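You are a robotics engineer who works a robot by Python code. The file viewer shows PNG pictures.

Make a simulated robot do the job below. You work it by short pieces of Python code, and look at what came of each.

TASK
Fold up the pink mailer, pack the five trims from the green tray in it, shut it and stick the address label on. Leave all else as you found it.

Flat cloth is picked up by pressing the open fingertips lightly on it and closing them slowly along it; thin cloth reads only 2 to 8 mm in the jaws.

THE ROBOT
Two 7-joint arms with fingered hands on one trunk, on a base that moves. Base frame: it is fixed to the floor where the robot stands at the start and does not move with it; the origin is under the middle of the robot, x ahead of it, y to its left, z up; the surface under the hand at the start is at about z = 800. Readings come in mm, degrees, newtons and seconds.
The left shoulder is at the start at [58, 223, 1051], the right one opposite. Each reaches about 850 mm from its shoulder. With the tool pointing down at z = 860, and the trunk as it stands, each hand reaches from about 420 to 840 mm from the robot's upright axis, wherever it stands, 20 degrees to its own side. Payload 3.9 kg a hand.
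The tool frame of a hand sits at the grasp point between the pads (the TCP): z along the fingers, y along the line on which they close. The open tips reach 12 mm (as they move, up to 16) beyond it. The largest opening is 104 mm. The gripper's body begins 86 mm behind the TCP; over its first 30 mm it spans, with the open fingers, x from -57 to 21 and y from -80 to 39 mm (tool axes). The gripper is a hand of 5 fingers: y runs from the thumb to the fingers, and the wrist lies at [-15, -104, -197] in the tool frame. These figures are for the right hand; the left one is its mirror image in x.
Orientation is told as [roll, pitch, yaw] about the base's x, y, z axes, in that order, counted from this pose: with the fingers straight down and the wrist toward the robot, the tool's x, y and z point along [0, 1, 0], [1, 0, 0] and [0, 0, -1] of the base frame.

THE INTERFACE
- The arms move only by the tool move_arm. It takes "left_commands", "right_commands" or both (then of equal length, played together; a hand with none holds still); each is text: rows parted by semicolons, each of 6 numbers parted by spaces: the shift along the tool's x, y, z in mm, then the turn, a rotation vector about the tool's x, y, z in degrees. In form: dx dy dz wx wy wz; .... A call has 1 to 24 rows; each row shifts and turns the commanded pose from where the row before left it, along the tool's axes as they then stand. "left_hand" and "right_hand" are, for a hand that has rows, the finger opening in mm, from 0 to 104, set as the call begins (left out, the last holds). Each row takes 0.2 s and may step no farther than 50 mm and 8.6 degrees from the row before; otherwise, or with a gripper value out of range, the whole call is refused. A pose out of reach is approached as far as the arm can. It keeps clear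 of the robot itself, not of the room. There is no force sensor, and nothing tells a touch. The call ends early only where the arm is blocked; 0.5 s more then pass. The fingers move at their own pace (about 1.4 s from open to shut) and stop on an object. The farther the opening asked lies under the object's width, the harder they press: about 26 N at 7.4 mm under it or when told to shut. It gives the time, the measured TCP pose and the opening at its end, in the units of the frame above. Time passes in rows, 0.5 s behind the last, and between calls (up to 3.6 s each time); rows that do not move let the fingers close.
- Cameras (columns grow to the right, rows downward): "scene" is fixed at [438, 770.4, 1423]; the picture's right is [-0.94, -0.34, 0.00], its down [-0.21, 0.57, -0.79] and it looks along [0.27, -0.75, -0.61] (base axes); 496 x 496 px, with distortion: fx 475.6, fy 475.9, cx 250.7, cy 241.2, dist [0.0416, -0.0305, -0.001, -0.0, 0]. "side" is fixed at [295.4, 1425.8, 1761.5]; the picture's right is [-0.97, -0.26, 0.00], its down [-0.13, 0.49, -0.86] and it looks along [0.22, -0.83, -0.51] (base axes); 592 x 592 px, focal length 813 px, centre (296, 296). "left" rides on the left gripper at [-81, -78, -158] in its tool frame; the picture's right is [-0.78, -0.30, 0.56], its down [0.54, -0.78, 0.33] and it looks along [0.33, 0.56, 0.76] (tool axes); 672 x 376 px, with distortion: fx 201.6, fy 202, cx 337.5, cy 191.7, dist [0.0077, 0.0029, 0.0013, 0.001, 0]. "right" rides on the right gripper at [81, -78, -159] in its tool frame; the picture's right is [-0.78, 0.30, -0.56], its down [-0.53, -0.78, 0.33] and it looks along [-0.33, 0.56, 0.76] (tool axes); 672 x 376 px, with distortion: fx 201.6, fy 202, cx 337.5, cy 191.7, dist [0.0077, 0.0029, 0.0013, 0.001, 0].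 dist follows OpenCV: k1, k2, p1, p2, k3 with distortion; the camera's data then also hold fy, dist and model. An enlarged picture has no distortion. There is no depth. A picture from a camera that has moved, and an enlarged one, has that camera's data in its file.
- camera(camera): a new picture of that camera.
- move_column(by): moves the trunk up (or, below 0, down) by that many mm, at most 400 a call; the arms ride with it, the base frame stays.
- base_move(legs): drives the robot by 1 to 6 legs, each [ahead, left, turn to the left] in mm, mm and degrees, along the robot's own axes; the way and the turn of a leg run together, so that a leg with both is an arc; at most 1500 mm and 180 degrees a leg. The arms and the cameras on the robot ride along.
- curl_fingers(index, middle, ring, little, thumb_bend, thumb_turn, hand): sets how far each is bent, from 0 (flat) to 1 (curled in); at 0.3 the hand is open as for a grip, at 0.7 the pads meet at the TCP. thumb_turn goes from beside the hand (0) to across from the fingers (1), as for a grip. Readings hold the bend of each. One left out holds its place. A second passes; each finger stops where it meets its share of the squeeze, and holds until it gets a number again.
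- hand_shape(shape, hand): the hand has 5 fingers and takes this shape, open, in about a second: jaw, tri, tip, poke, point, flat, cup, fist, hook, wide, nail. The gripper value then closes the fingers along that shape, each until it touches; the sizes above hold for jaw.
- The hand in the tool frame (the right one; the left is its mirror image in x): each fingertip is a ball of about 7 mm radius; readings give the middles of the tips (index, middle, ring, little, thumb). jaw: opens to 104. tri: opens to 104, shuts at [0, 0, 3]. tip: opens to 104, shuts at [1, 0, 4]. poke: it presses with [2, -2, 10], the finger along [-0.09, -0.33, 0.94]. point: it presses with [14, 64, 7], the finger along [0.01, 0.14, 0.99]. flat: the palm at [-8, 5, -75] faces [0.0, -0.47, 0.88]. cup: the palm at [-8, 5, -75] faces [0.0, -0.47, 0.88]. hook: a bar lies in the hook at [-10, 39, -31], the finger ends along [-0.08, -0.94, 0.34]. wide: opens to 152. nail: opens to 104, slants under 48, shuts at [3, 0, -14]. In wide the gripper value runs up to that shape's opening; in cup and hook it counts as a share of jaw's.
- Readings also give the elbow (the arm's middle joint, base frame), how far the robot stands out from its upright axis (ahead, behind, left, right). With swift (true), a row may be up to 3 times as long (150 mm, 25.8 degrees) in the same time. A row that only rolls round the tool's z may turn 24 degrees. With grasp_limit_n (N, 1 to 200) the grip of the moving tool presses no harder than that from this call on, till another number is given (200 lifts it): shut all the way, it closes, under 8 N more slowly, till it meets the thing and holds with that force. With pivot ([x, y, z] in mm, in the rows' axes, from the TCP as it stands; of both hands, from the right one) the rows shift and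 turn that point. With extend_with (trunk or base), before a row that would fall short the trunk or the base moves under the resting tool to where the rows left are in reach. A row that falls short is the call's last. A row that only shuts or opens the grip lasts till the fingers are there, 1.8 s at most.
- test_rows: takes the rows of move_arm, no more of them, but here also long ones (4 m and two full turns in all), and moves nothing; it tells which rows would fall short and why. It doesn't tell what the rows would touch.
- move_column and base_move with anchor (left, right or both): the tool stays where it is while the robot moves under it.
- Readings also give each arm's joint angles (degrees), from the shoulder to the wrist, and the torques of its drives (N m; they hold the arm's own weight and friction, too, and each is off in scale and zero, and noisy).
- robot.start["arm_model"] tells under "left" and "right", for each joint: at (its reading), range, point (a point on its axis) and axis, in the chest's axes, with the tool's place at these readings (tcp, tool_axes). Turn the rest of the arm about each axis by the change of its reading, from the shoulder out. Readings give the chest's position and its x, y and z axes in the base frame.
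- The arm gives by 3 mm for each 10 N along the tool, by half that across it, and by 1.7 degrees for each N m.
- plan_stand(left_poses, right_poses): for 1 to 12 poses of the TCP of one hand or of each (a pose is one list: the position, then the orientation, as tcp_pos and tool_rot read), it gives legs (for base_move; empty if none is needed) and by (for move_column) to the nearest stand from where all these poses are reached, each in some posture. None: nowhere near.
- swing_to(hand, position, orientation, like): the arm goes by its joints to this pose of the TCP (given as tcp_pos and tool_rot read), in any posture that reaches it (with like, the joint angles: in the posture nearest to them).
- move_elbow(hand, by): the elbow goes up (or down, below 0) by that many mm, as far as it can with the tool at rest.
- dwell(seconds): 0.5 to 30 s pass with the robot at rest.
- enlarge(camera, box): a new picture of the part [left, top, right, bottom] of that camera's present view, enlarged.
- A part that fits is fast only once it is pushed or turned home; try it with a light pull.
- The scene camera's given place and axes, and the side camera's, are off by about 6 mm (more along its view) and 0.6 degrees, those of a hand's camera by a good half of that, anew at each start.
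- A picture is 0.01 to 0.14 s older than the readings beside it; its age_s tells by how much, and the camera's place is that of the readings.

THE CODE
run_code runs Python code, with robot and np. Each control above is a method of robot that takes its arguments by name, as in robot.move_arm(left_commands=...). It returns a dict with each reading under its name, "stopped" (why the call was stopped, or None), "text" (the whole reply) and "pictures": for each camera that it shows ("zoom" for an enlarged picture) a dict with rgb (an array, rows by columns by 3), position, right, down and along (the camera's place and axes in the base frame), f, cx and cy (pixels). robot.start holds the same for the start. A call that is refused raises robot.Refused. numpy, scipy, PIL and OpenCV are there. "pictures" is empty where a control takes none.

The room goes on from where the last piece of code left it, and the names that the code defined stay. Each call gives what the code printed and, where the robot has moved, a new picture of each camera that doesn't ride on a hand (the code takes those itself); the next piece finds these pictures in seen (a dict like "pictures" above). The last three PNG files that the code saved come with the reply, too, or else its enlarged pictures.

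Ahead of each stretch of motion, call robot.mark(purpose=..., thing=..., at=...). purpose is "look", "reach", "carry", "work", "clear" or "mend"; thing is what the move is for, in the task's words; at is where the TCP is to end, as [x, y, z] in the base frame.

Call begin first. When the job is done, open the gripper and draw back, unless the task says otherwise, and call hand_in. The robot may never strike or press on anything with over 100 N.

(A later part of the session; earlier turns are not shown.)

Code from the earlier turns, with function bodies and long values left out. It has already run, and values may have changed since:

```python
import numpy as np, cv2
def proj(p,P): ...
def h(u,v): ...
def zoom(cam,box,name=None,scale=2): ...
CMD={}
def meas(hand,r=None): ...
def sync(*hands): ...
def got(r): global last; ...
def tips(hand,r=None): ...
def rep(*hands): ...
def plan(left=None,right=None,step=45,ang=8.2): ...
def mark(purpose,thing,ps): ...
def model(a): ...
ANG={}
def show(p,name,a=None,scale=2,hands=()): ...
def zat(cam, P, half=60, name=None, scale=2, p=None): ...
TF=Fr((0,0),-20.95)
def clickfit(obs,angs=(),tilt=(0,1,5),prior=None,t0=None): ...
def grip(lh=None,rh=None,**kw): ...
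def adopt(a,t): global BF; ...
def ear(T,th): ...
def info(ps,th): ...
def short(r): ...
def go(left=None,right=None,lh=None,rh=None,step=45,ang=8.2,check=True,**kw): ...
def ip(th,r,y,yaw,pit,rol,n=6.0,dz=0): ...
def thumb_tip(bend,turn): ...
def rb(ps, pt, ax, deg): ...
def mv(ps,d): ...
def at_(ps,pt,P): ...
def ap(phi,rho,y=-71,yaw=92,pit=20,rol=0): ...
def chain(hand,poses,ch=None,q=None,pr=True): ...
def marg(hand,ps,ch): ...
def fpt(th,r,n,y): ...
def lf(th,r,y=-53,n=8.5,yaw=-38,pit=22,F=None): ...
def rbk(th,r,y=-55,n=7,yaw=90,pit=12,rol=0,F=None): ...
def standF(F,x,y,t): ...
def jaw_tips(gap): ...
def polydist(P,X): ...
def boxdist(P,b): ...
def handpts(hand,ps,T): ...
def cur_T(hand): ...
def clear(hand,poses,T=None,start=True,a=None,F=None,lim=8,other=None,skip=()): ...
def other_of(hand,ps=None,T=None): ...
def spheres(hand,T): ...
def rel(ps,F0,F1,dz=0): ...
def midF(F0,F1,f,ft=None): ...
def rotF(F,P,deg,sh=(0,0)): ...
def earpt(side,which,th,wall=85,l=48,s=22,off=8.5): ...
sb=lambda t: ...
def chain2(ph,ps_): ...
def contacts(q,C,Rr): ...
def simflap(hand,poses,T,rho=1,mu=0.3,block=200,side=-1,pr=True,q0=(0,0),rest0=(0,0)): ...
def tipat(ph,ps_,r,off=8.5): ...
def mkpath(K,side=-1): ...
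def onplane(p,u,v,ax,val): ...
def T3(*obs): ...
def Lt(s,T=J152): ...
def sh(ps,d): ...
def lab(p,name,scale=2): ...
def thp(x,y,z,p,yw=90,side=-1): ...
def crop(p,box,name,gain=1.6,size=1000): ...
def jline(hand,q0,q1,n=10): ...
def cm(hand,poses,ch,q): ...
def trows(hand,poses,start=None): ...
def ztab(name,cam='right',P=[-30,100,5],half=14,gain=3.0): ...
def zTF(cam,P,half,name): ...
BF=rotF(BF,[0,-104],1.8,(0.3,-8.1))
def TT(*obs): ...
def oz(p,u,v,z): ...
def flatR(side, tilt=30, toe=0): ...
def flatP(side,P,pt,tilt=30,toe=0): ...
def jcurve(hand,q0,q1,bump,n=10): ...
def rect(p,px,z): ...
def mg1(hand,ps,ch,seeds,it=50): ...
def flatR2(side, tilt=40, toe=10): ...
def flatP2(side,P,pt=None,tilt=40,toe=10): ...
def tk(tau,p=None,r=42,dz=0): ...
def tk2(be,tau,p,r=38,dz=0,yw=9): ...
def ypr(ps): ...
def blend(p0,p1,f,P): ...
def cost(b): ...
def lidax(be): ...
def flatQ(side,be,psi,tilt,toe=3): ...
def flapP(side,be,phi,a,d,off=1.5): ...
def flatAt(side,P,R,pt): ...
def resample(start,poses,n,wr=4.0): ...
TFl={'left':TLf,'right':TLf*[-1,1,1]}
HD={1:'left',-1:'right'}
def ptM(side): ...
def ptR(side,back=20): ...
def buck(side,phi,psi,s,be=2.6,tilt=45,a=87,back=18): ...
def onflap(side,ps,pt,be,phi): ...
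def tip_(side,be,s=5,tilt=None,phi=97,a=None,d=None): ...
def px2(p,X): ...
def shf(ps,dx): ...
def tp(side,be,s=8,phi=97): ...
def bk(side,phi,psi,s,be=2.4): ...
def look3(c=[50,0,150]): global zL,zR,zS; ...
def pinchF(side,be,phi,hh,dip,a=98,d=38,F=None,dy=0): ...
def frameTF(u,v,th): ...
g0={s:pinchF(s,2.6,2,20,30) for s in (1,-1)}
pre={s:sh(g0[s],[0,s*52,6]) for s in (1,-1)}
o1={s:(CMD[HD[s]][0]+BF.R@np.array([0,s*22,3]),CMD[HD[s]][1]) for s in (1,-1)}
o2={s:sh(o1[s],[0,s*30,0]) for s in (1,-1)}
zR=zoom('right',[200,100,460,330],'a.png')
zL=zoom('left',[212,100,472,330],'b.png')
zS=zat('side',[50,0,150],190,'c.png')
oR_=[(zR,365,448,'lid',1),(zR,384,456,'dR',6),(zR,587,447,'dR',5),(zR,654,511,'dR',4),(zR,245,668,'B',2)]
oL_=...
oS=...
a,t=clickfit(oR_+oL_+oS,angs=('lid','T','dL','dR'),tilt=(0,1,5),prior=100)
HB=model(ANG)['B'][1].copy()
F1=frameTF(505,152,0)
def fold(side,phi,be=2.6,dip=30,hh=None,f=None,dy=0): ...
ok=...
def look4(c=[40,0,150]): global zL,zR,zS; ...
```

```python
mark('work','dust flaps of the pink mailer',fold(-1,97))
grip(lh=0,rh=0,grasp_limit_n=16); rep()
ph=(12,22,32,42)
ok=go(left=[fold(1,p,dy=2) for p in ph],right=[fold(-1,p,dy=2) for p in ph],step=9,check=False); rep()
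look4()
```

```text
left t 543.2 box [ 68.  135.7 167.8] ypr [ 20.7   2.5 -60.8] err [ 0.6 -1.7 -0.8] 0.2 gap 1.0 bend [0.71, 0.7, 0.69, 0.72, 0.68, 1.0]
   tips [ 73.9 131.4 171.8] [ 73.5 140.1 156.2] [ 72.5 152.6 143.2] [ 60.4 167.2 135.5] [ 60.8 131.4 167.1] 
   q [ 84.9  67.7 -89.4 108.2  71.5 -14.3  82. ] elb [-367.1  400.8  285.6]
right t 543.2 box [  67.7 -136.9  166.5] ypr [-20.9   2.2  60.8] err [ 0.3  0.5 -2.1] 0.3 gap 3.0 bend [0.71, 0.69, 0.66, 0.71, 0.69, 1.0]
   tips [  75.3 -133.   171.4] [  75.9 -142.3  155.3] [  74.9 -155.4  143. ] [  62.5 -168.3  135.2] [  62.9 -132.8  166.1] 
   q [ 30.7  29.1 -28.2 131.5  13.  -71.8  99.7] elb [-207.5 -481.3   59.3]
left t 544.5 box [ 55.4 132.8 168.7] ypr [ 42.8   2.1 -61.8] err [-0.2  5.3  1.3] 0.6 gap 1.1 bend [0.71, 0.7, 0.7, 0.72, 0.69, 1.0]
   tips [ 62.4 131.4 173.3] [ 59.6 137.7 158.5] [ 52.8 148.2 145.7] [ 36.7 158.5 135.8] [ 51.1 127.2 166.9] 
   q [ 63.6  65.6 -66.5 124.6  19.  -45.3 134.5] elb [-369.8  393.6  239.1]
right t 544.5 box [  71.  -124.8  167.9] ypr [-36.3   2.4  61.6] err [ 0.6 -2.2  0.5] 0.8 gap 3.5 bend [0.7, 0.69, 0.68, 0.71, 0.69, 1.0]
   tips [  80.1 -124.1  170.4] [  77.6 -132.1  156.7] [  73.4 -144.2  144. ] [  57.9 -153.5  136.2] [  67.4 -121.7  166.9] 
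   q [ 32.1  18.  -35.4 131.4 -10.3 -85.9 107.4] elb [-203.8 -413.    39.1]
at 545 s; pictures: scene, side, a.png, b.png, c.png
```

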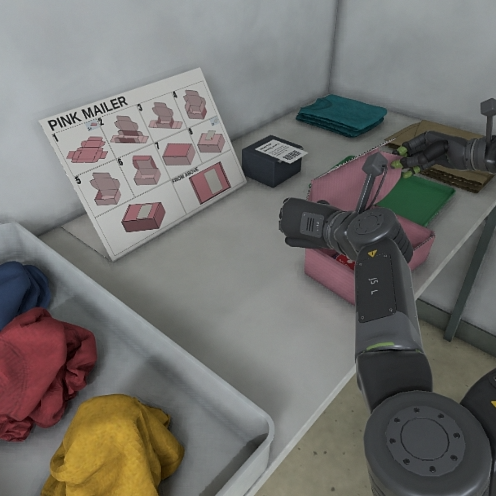

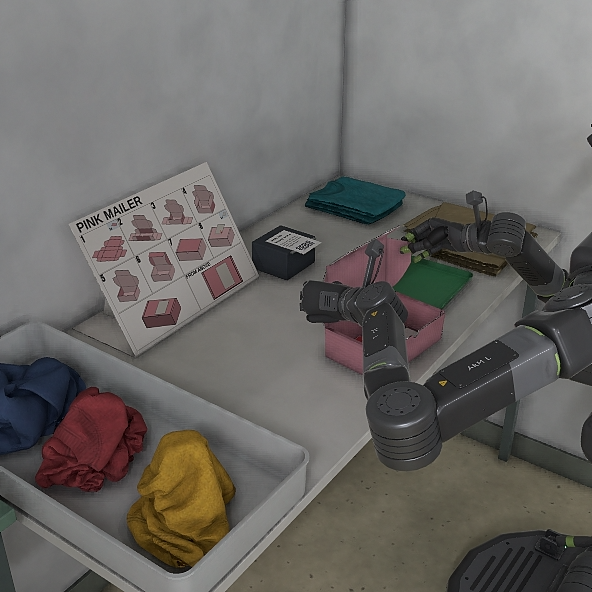

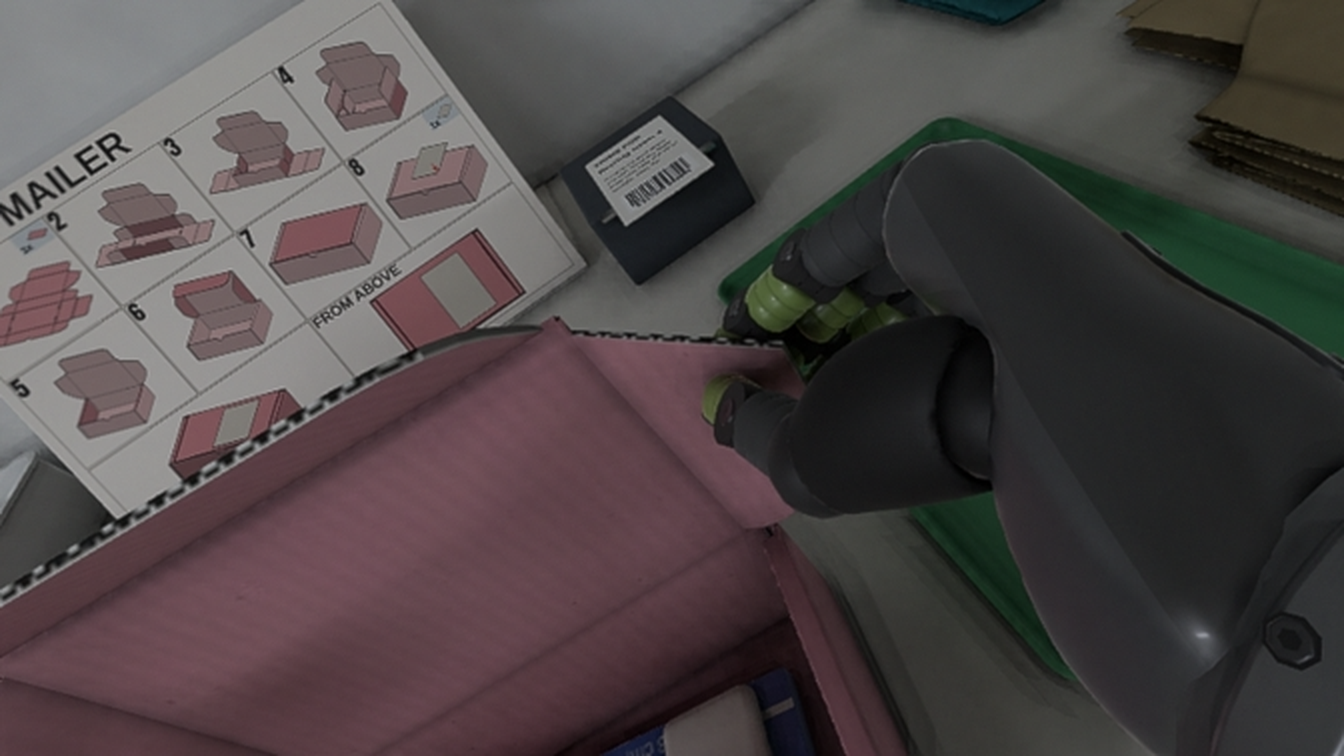

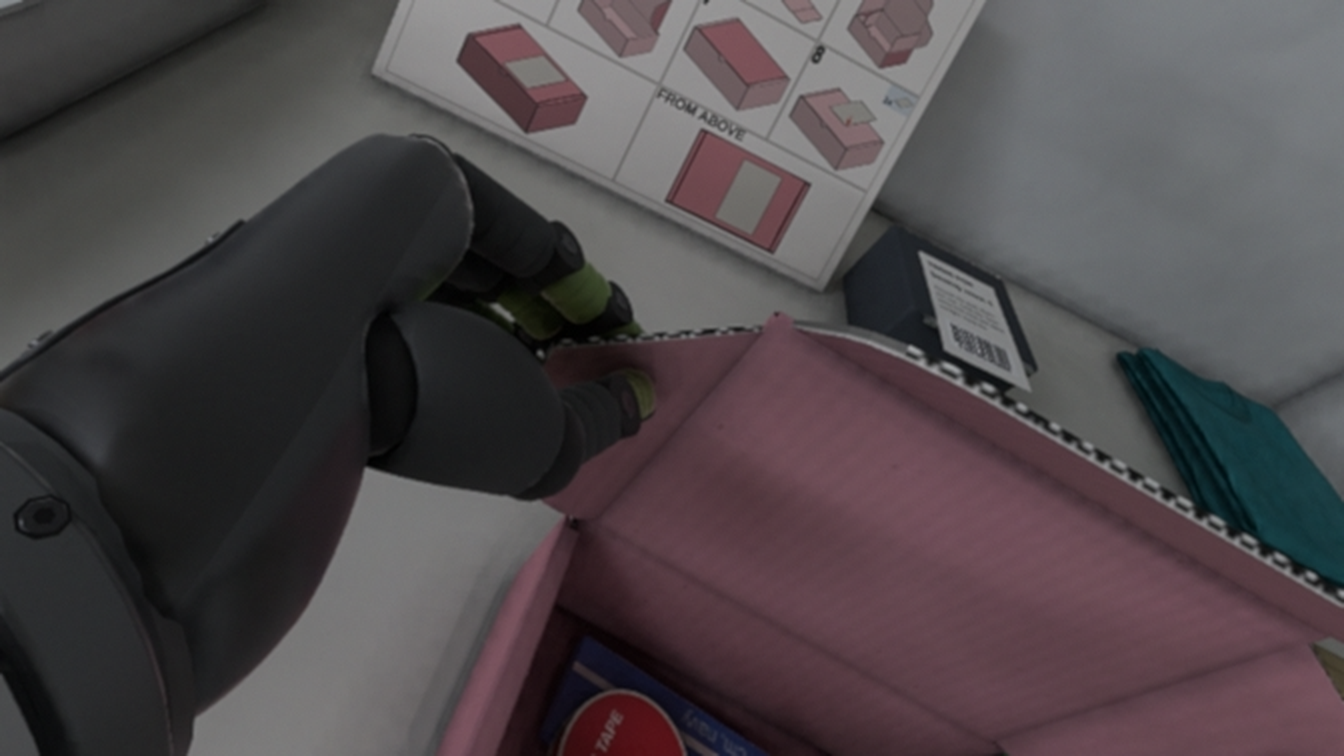

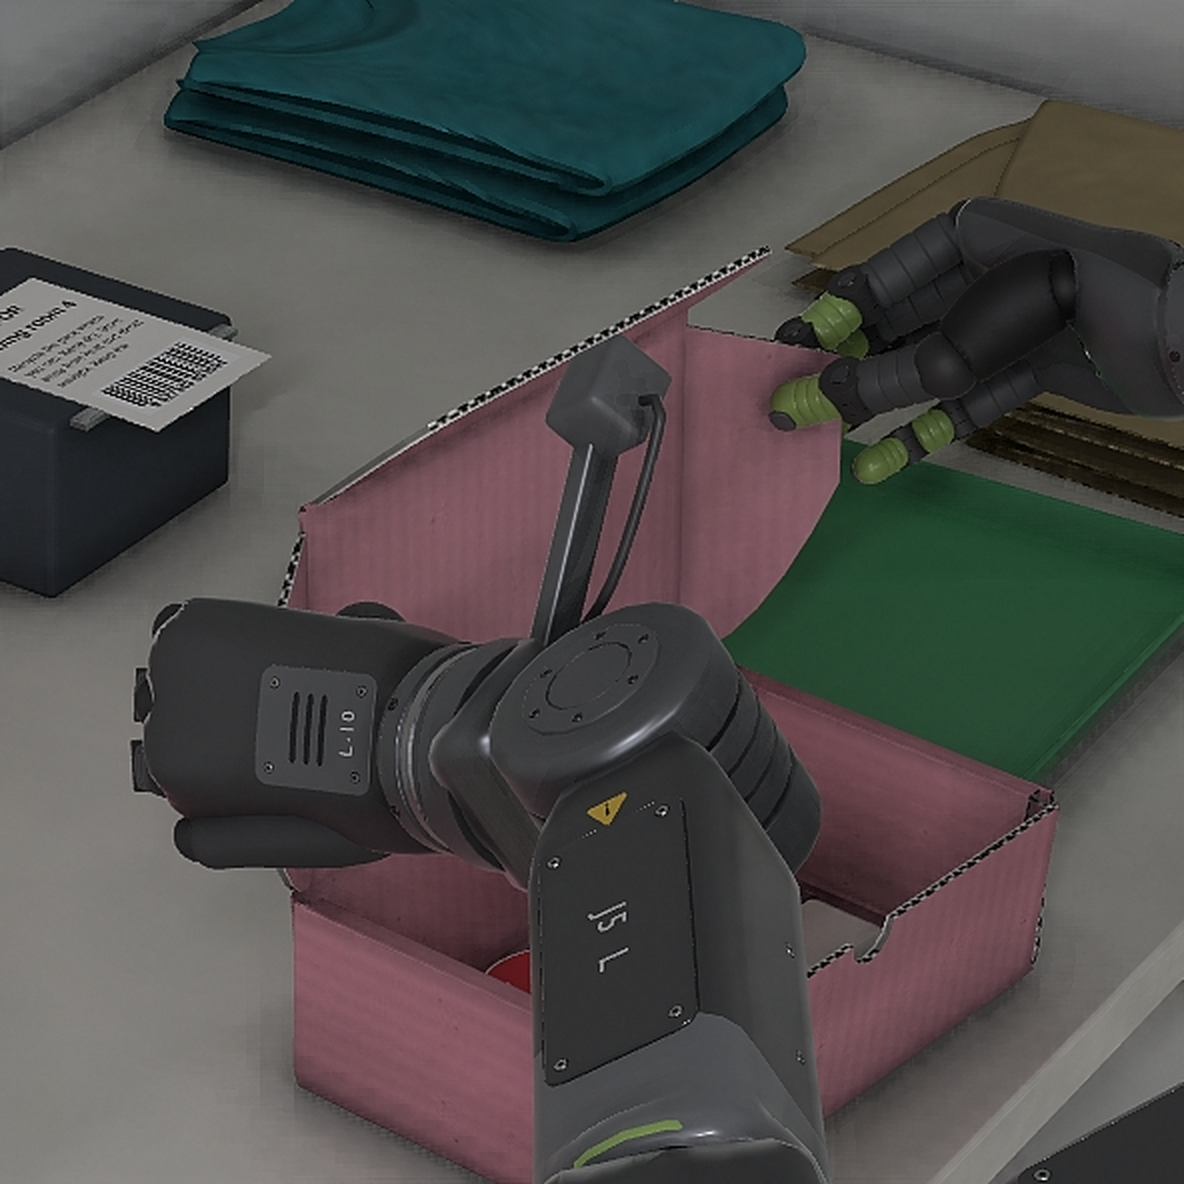

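```python
oR_=[(zR,557,319,'lid',1),(zR,572,333,'dR',6),(zR,783,345,'dR',5),(zR,771,531,'B',1)]
oL_=[(zL,778,315,'lid',2),(zL,763,328,'dL',6),(zL,548,345,'dL',5),(zL,573,520,'B',2),(zL,1000,745,'B',1)]
oS=[(zS,302,510,'lid',2),(zS,840,354,'dR',5),(zS,840,482,'dR',4),(zS,296,903,'B',2),(zS,1057,806,'F',1),(zS,1032,970,'F',0),(zS,296,1085,'oL',3),(zS,447,418,'T',4),(zS,757,254,'T',3)]
a,t=clickfit(oR_+oL_+oS,angs=('lid','T','dL','dR','B'),tilt=(0,1,5),prior=200)
a2,t2=clickfit(oR_+oL_+oS,angs=('lid','T','dL','dR','B'),tilt=(0,1,2,3,4,5),prior=200)
Fm=midF(BF,F1,(42-20)/77); print('planned',BF.l(Fm.c),Fm.th-BF.th)
```

```text
pose [-3.2 -0.9  0.   0.   0.   4.2] {'lid': 2.0, 'T': 51.6, 'dL': 23.5, 'dR': 29.9, 'B': 83.3} resid [ 1.1  1.   0.4  4.1  4.   4.7  1.   3.6 11.1  3.9  2.   1.1  1.3  4.4  5.8  0.5  1.9  0.9]
pose [-6.3  1.1  4.4  0.2  2.8  3.6] {'lid': 3.8, 'T': 52.2, 'dL': 26.0, 'dR': 28.2, 'B': 84.1} resid [ 1.1  1.4  0.4  3.7  2.6  3.3  1.3  2.2 12.2  4.7  1.9  1.   2.5  1.1  1.6  0.9  1.8  1.1]
planned [20.4 -0.1  0. ] 3.3680554332552077
at 545 s; pictures: none, as the robot has not moved
```

```python
ph=(52,62,72,82)
ok=go(left=[sh(fold(1,p,dy=4),[0,0,3]) for p in ph],right=[sh(fold(-1,p,dy=4),[0,0,3]) for p in ph],step=9,check=False); rep()
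look4([70,0,150])
```

```text
left t 546.7 box [ 69.6 108.5 171.5] ypr [ 67.2   1.4 -62.5] err [-1.   5.5  1.6] 0.9 gap 0.8 bend [0.71, 0.71, 0.7, 0.72, 0.69, 1.0]
   tips [ 76.8 112.6 173.8] [ 69.3 113.4 161.2] [ 60.8 120.6 148.2] [ 42.2 123.7 138.2] [ 69.  100.4 171.3] 
   q [ 62.6  45.6 -66.  126.9   3.3 -87.4 146.9] elb [-289.9  341.1  189.1]
right t 546.7 box [104.9 -96.2 170. ] ypr [-48.1   1.6  62.1] err [ 1.4 -2.5  0.1] 0.7 gap 2.8 bend [0.68, 0.71, 0.7, 0.71, 0.69, 1.0]
   tips [115.8 -99.4 173. ] [ 107.8 -102.4  159.4] [ 100.5 -110.6  145.1] [  86.2 -121.1  137.9] [102.5 -90.3 169.9] 
   q [ 39.7   9.5 -42.9 119.6 -23.2 -93.5 116.1] elb [-174.3 -361.4   50.8]
at 547 s; pictures: scene, side, a.png, b.png, c.png
```

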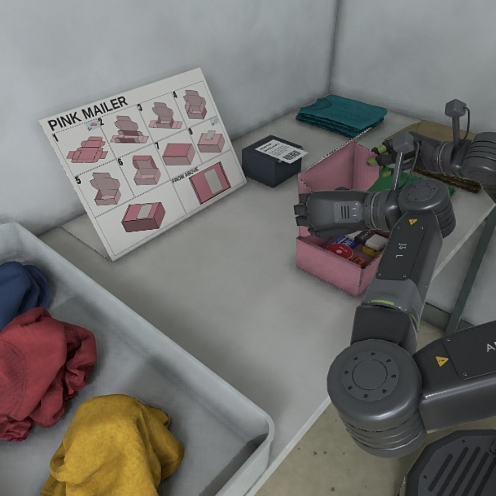

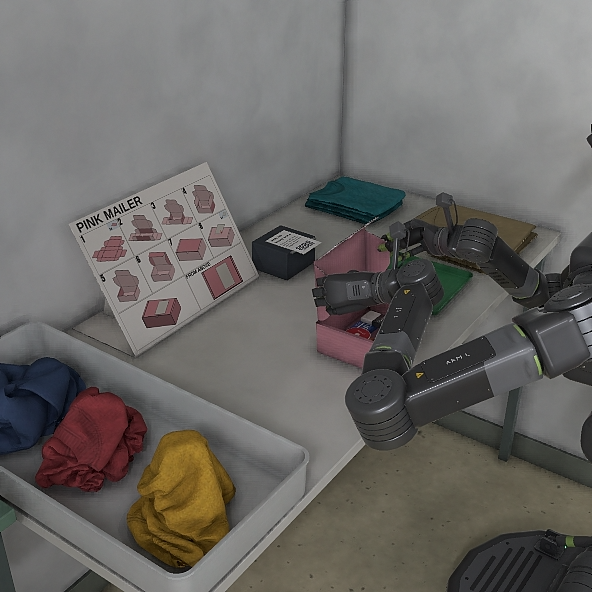

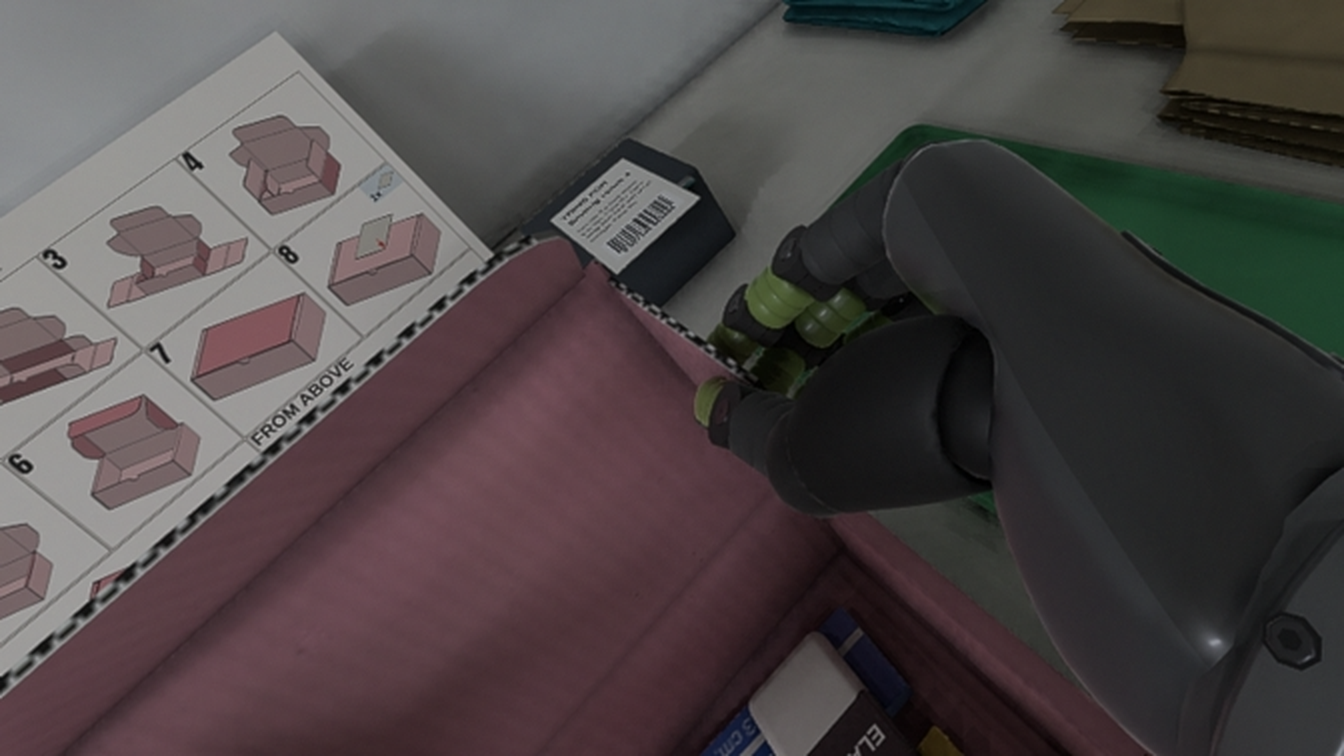

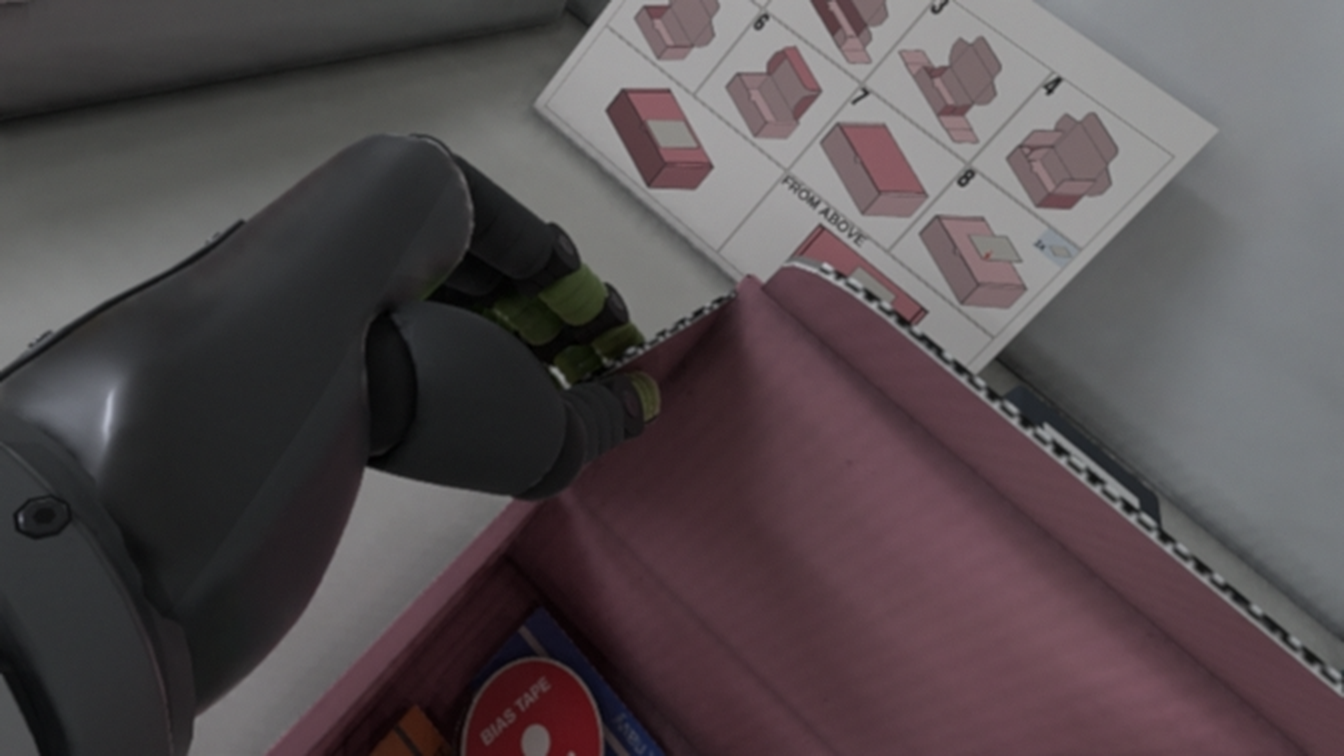

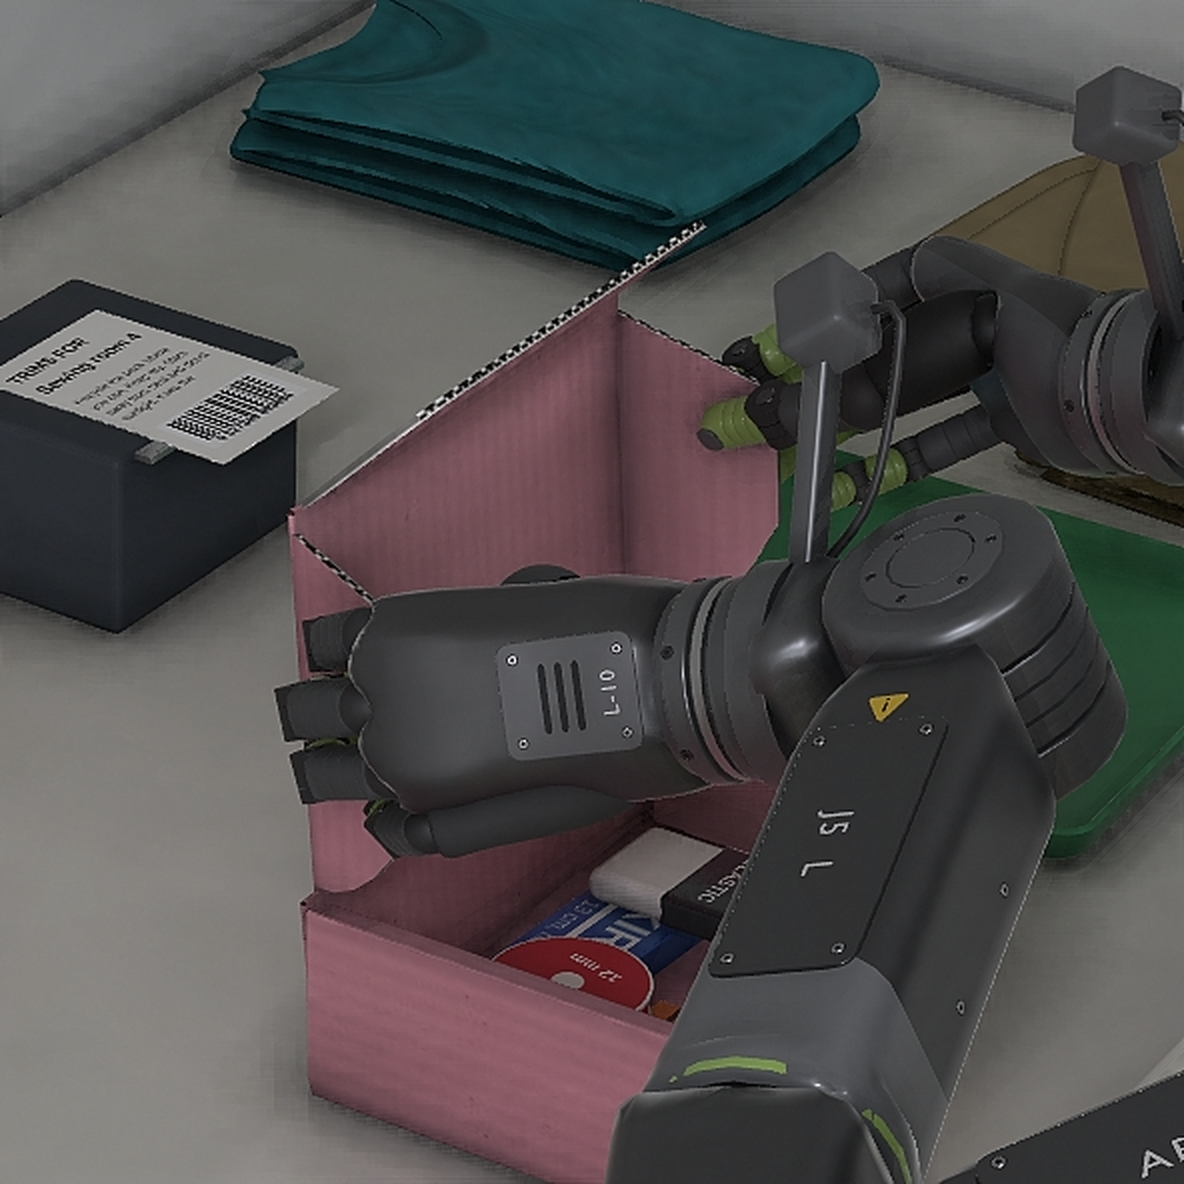

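```python
import time, inspect
look4([70,0,150])
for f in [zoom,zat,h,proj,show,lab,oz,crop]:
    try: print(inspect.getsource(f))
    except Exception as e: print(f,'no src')
```

```text
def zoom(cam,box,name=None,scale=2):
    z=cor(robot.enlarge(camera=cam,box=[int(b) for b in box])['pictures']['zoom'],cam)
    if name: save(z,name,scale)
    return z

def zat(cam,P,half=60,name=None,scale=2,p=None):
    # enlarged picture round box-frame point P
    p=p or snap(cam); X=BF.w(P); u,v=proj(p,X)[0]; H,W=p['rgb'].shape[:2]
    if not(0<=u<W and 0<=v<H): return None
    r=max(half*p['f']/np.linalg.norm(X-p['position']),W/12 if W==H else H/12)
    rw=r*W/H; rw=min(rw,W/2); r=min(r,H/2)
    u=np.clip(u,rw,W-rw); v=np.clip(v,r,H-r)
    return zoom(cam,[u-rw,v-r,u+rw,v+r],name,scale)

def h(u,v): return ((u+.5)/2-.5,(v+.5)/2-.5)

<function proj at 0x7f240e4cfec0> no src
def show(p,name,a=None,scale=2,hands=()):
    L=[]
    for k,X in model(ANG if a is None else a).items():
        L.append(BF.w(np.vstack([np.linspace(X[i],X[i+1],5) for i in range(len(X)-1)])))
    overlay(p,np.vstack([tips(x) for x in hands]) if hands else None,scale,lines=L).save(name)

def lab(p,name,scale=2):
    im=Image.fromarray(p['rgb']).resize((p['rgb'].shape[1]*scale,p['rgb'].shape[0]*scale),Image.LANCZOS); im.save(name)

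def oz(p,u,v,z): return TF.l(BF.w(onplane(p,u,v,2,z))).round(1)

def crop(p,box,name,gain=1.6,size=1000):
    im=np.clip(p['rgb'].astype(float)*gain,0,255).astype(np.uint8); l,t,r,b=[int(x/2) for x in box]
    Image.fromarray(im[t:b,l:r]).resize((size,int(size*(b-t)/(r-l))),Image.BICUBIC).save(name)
at 547 s; pictures: a.png, b.png, c.png
```

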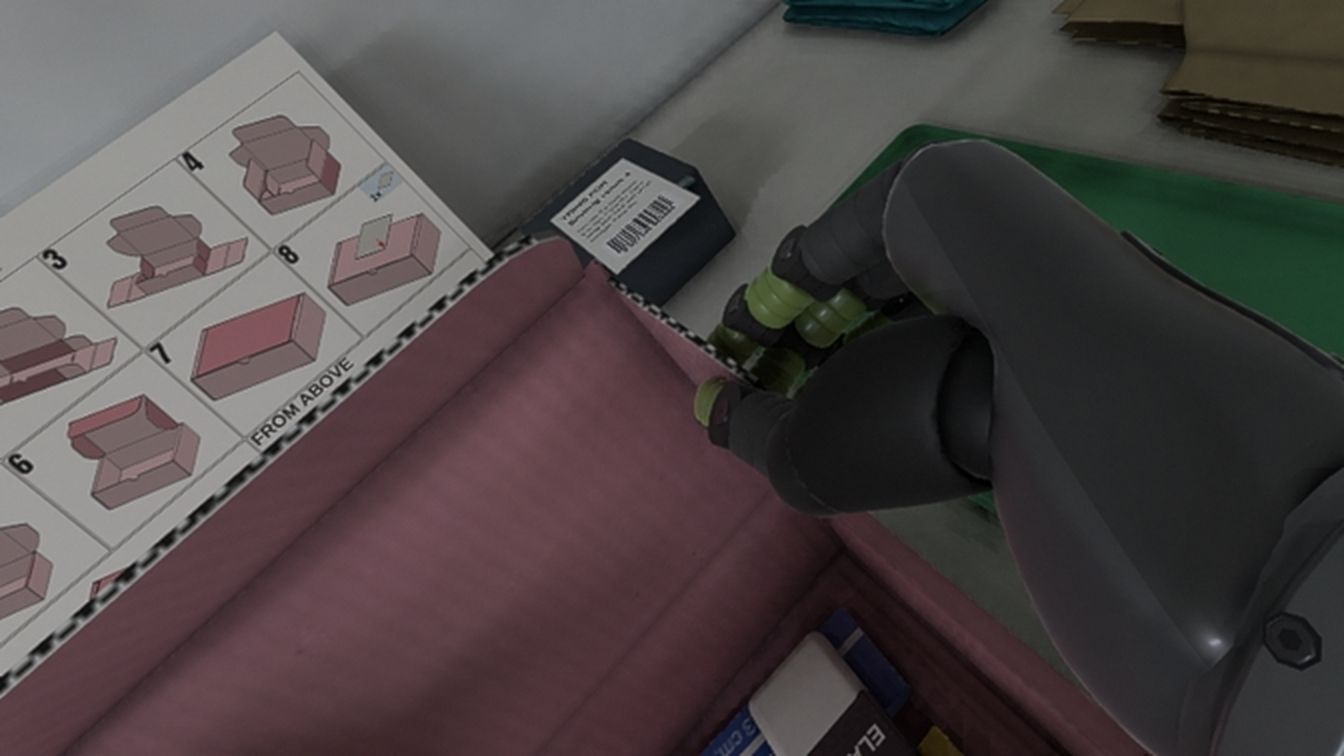

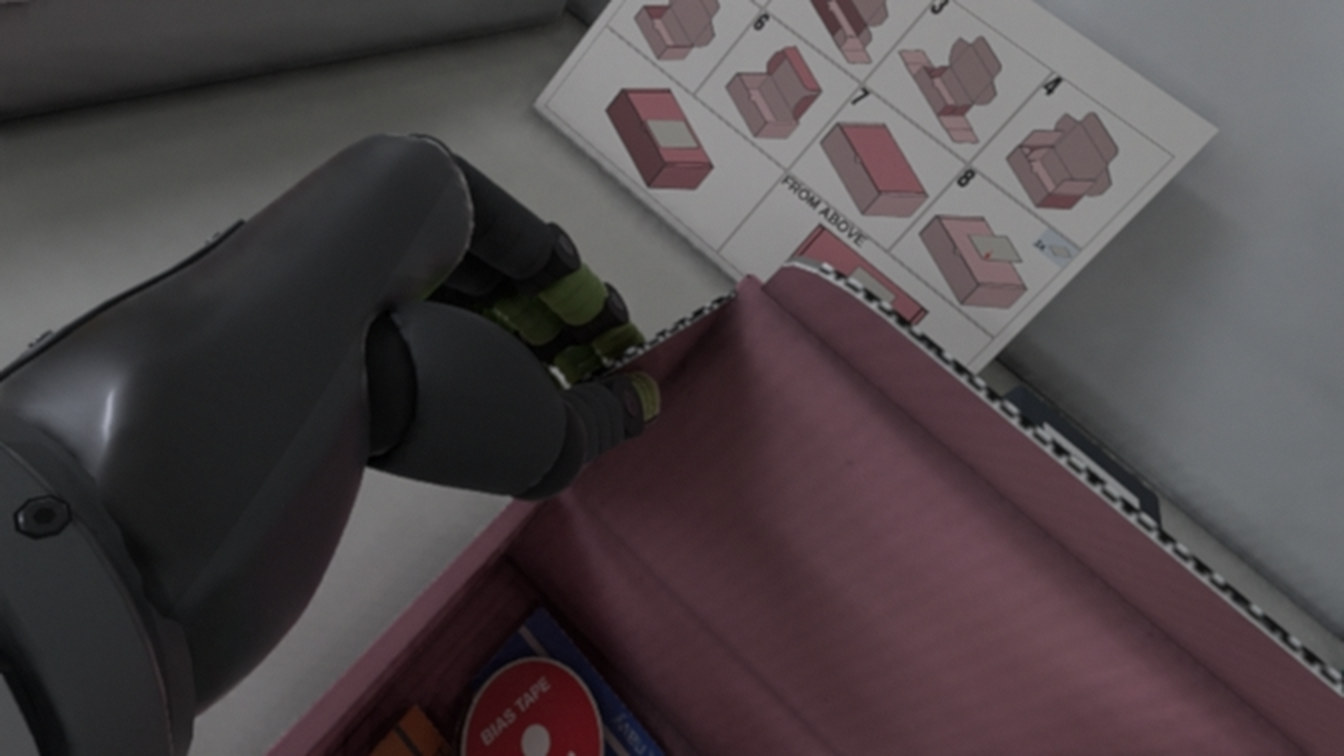

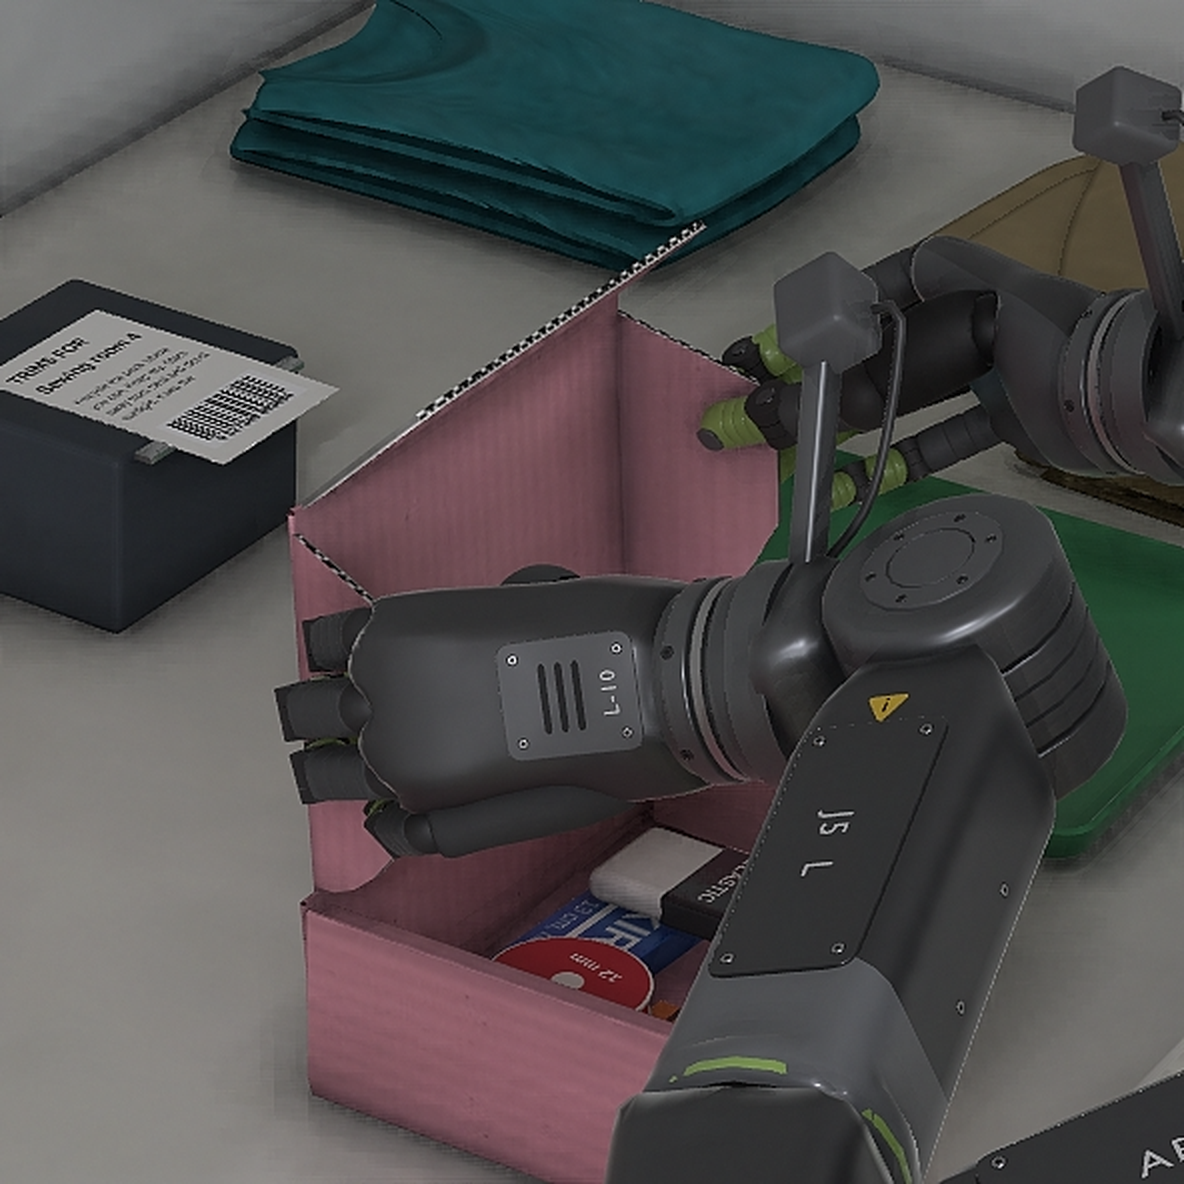

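```python
obs=[(zR,596,264,'lid',1),(zR,612,278,'dR',6),(zL,750,277,'lid',2),(zL,735,294,'dL',6),(zS,291,513,'lid',2),(zS,298,535,'dL',6),(zS,620,313,'dR',6),(zS,778,525,'dR',4),(zS,305,905,'B',2),(zS,310,1092,'oL',3),(zS,432,405,'T',4),(zS,695,230,'T',3)]
ANG.update(dL=80,dR=80)
a,t=clickfit(obs,angs=('lid','T','dL','dR','B'),t0=[40,0,0,0,0,9])
BF_old=BF; ANG_old=dict(ANG)
adopt(a,t); HB=model(ANG)['B'][1].copy(); HB[1]=0; print(HB, BF.th-TF.th)
show(zR,'a.png',hands=['right']); show(zL,'b.png',hands=['left']); show(zS,'c.png',hands=['left','right'])
for h_ in ('left','right'): print(h_,BF.l(tips(h_)).round(1), BF.l(CMD[h_][0]).round(1), BF.l(meas(h_)[0]).round(1))
```

```text
pose [36.9 -7.5  0.   0.   0.  11.3] {'lid': -0.9, 'T': 49.7, 'dL': 80.0, 'dR': 88.1, 'B': 84.5} resid [0.5 0.5 5.  4.4 3.  4.2 2.4 0.6 1.3 1.2 3.1 1.3]
BF [493.  -25.9 799. ] -21.5 TF [469.6 152.1   0. ]
[75.   0.  69.2] -0.5216155218567131
left [[ 62.6 110.  173.8]
 [ 55.4 112.2 161.2]
 [ 48.5 121.  148.2]
 [ 30.8 127.6 138.2]
 [ 52.6  99.5 171.3]] [ 54.7 101.8 169.9] [ 54.7 107.4 171.5]
right [[  59.5 -105.6  173. ]
 [  51.  -107.   159.4]
 [  42.2 -113.6  145.1]
 [  26.1 -121.   137.9]
 [  48.2  -94.   169.9]] [ 48.5 -97.6 169.9] [  49.4 -100.3  170. ]
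at 547 s; pictures: a.png, b.png, c.png
```

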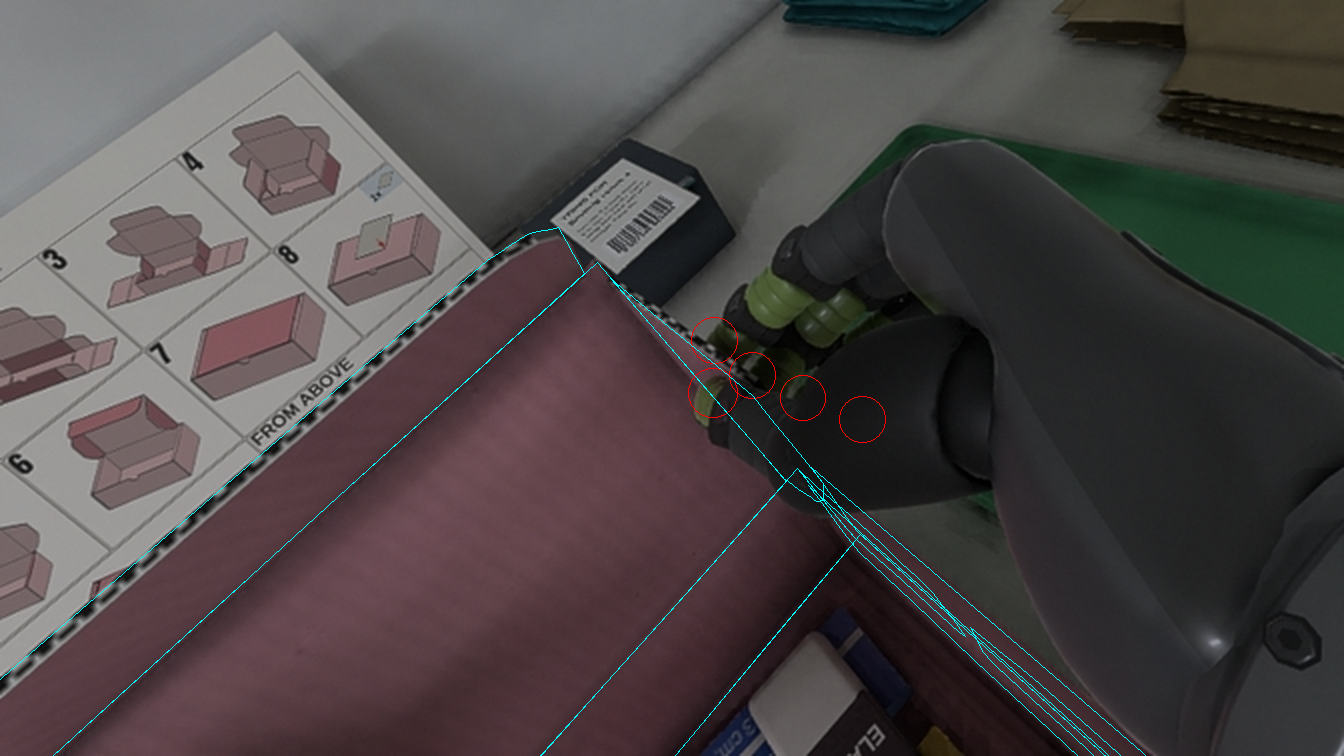

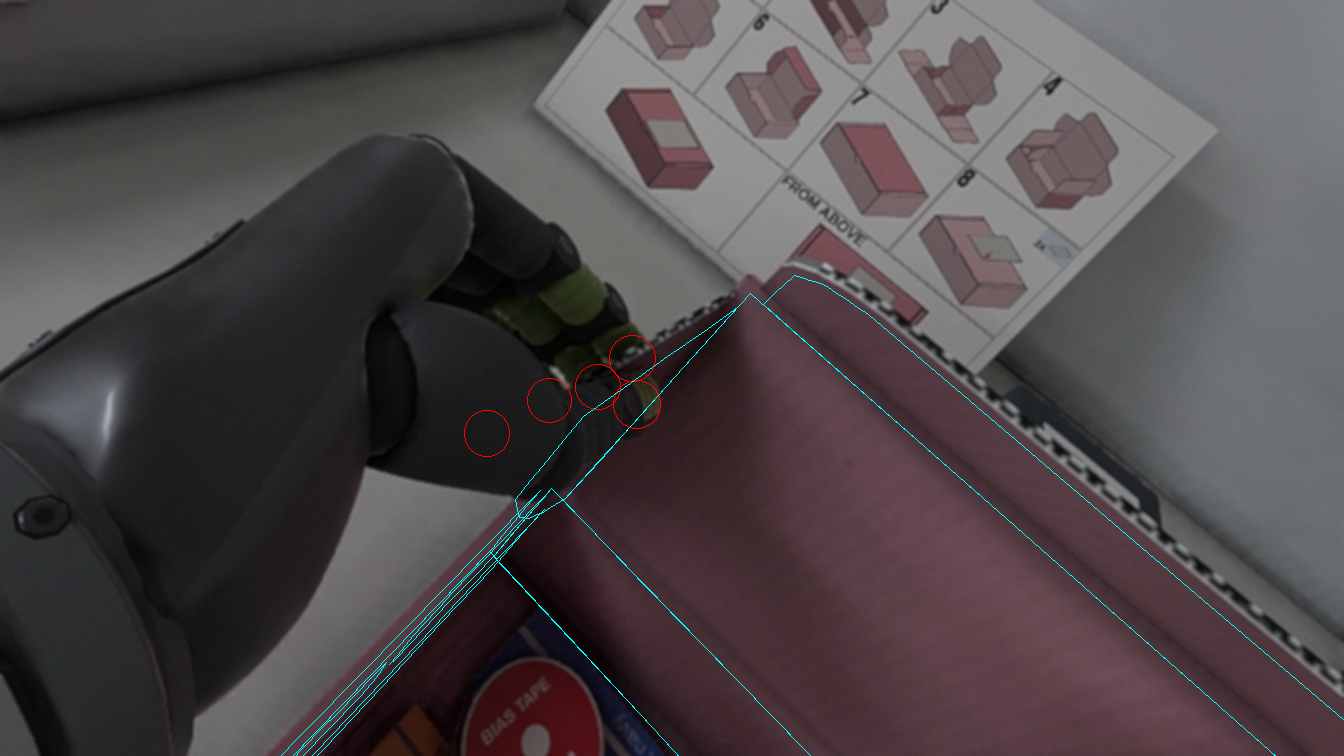

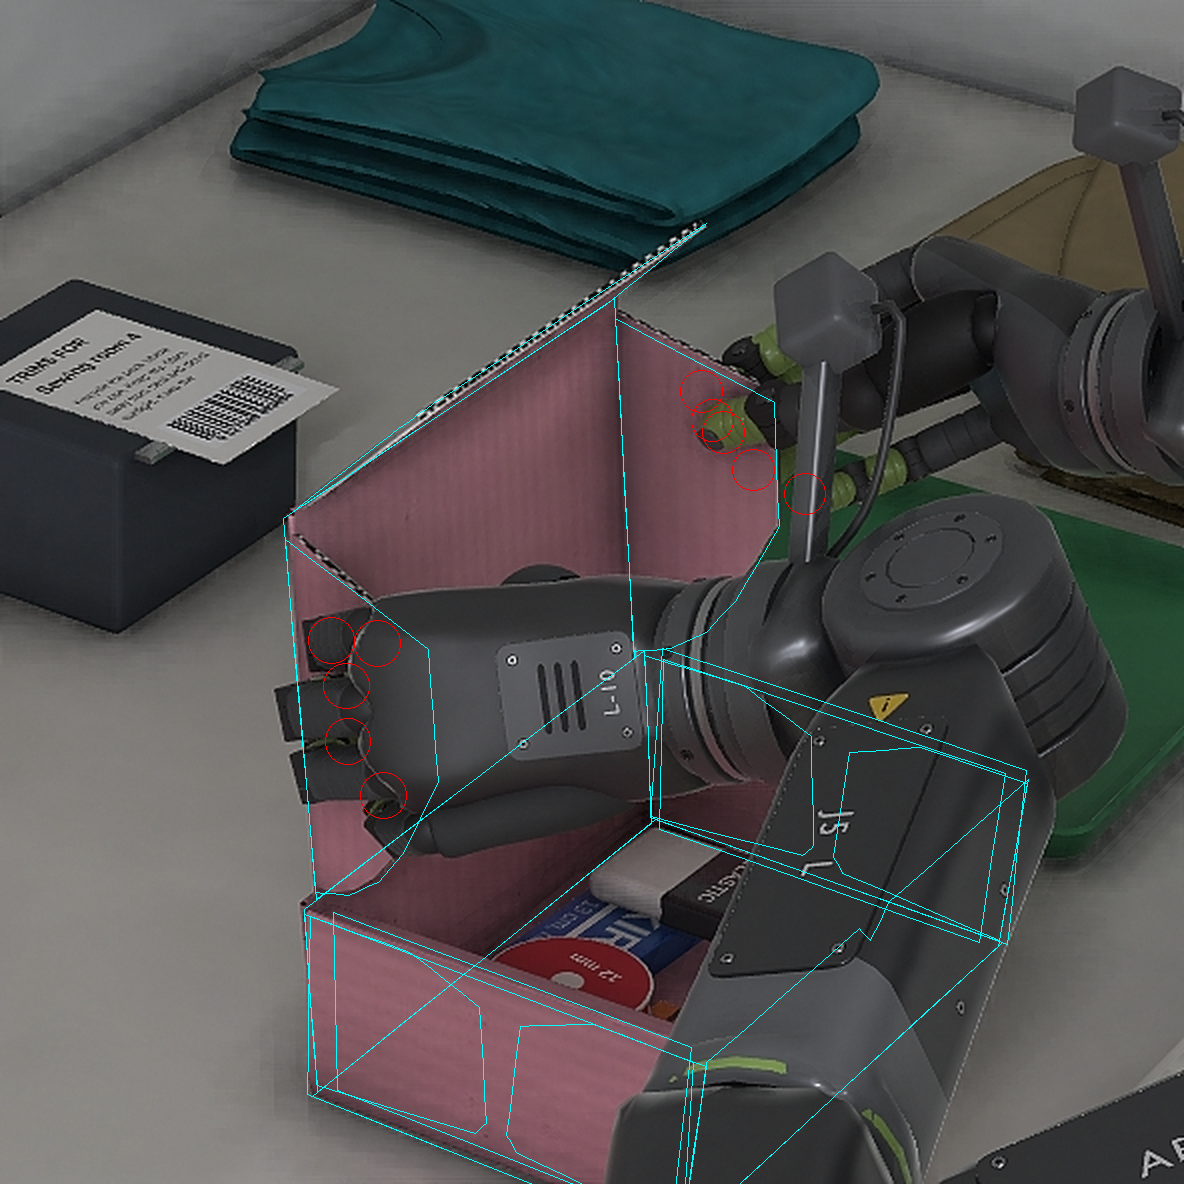

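```python
FH=frameTF(492,154,-2)
seq={s:[pinchF(s,0,90,60.5,30,F=FH,dy=4.5),pinchF(s,4,97,64,31,F=FH,dy=5)] for s in (1,-1)}
for s in (1,-1):
    print(BF.l(CMD[HD[s]][0]).round(1),[BF.l(p[0]).round(1) for p in seq[s]])
```

```text
[ 54.7 101.8 169.9] [array([ 59.5,  95. , 168.7]), array([ 52.8,  89.9, 165.7])]
[ 48.5 -97.6 169.9] [array([ 54.7, -92.5, 168.7]), array([ 48.2, -87.1, 165.7])]
at 547 s; pictures: none, as the robot has not moved
```

```python
mark('work','pink mailer dust flaps',seq[-1][-1])
print(go(left=seq[1],right=seq[-1],step=5,ang=3))
rep()
look4([60,0,140])
```

```text
True
left t 548.0 box [ 54.2  99.1 169.5] ypr [ 64.3   1.7 -63. ] err [1.4 9.3 3.8] 1.7 gap 0.8 bend [0.7, 0.7, 0.7, 0.72, 0.69, 1.0]
   tips [ 63.5 103.9 172.4] [ 55.4 105.3 158.6] [ 46.3 111.7 146.2] [ 28.  115.7 135.9] [ 53.5  92.2 169.6] 
   q [ 62.8  37.7 -67.8 124.7  -2.4 -99.9 149.4] elb [-224.8  367.8  173.2]
right t 548.0 box [ 48.8 -93.  166.3] ypr [-66.9   2.1  62.9] err [ 0.7 -5.9  0.6] 1.5 gap 3.1 bend [0.67, 0.7, 0.71, 0.71, 0.69, 1.0]
   tips [ 59.3 -99.2 169.1] [  49.1 -101.4  155.2] [  38.9 -103.8  141.4] [  23.6 -110.6  133.8] [ 48.6 -85.3 166.4] 
   q [ 40.2   4.9 -46.3 115.8 -32.5 -98.3 119.8] elb [-269.5 -276.1   52.1]
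at 548 s; pictures: scene, side, a.png, b.png, c.png
```

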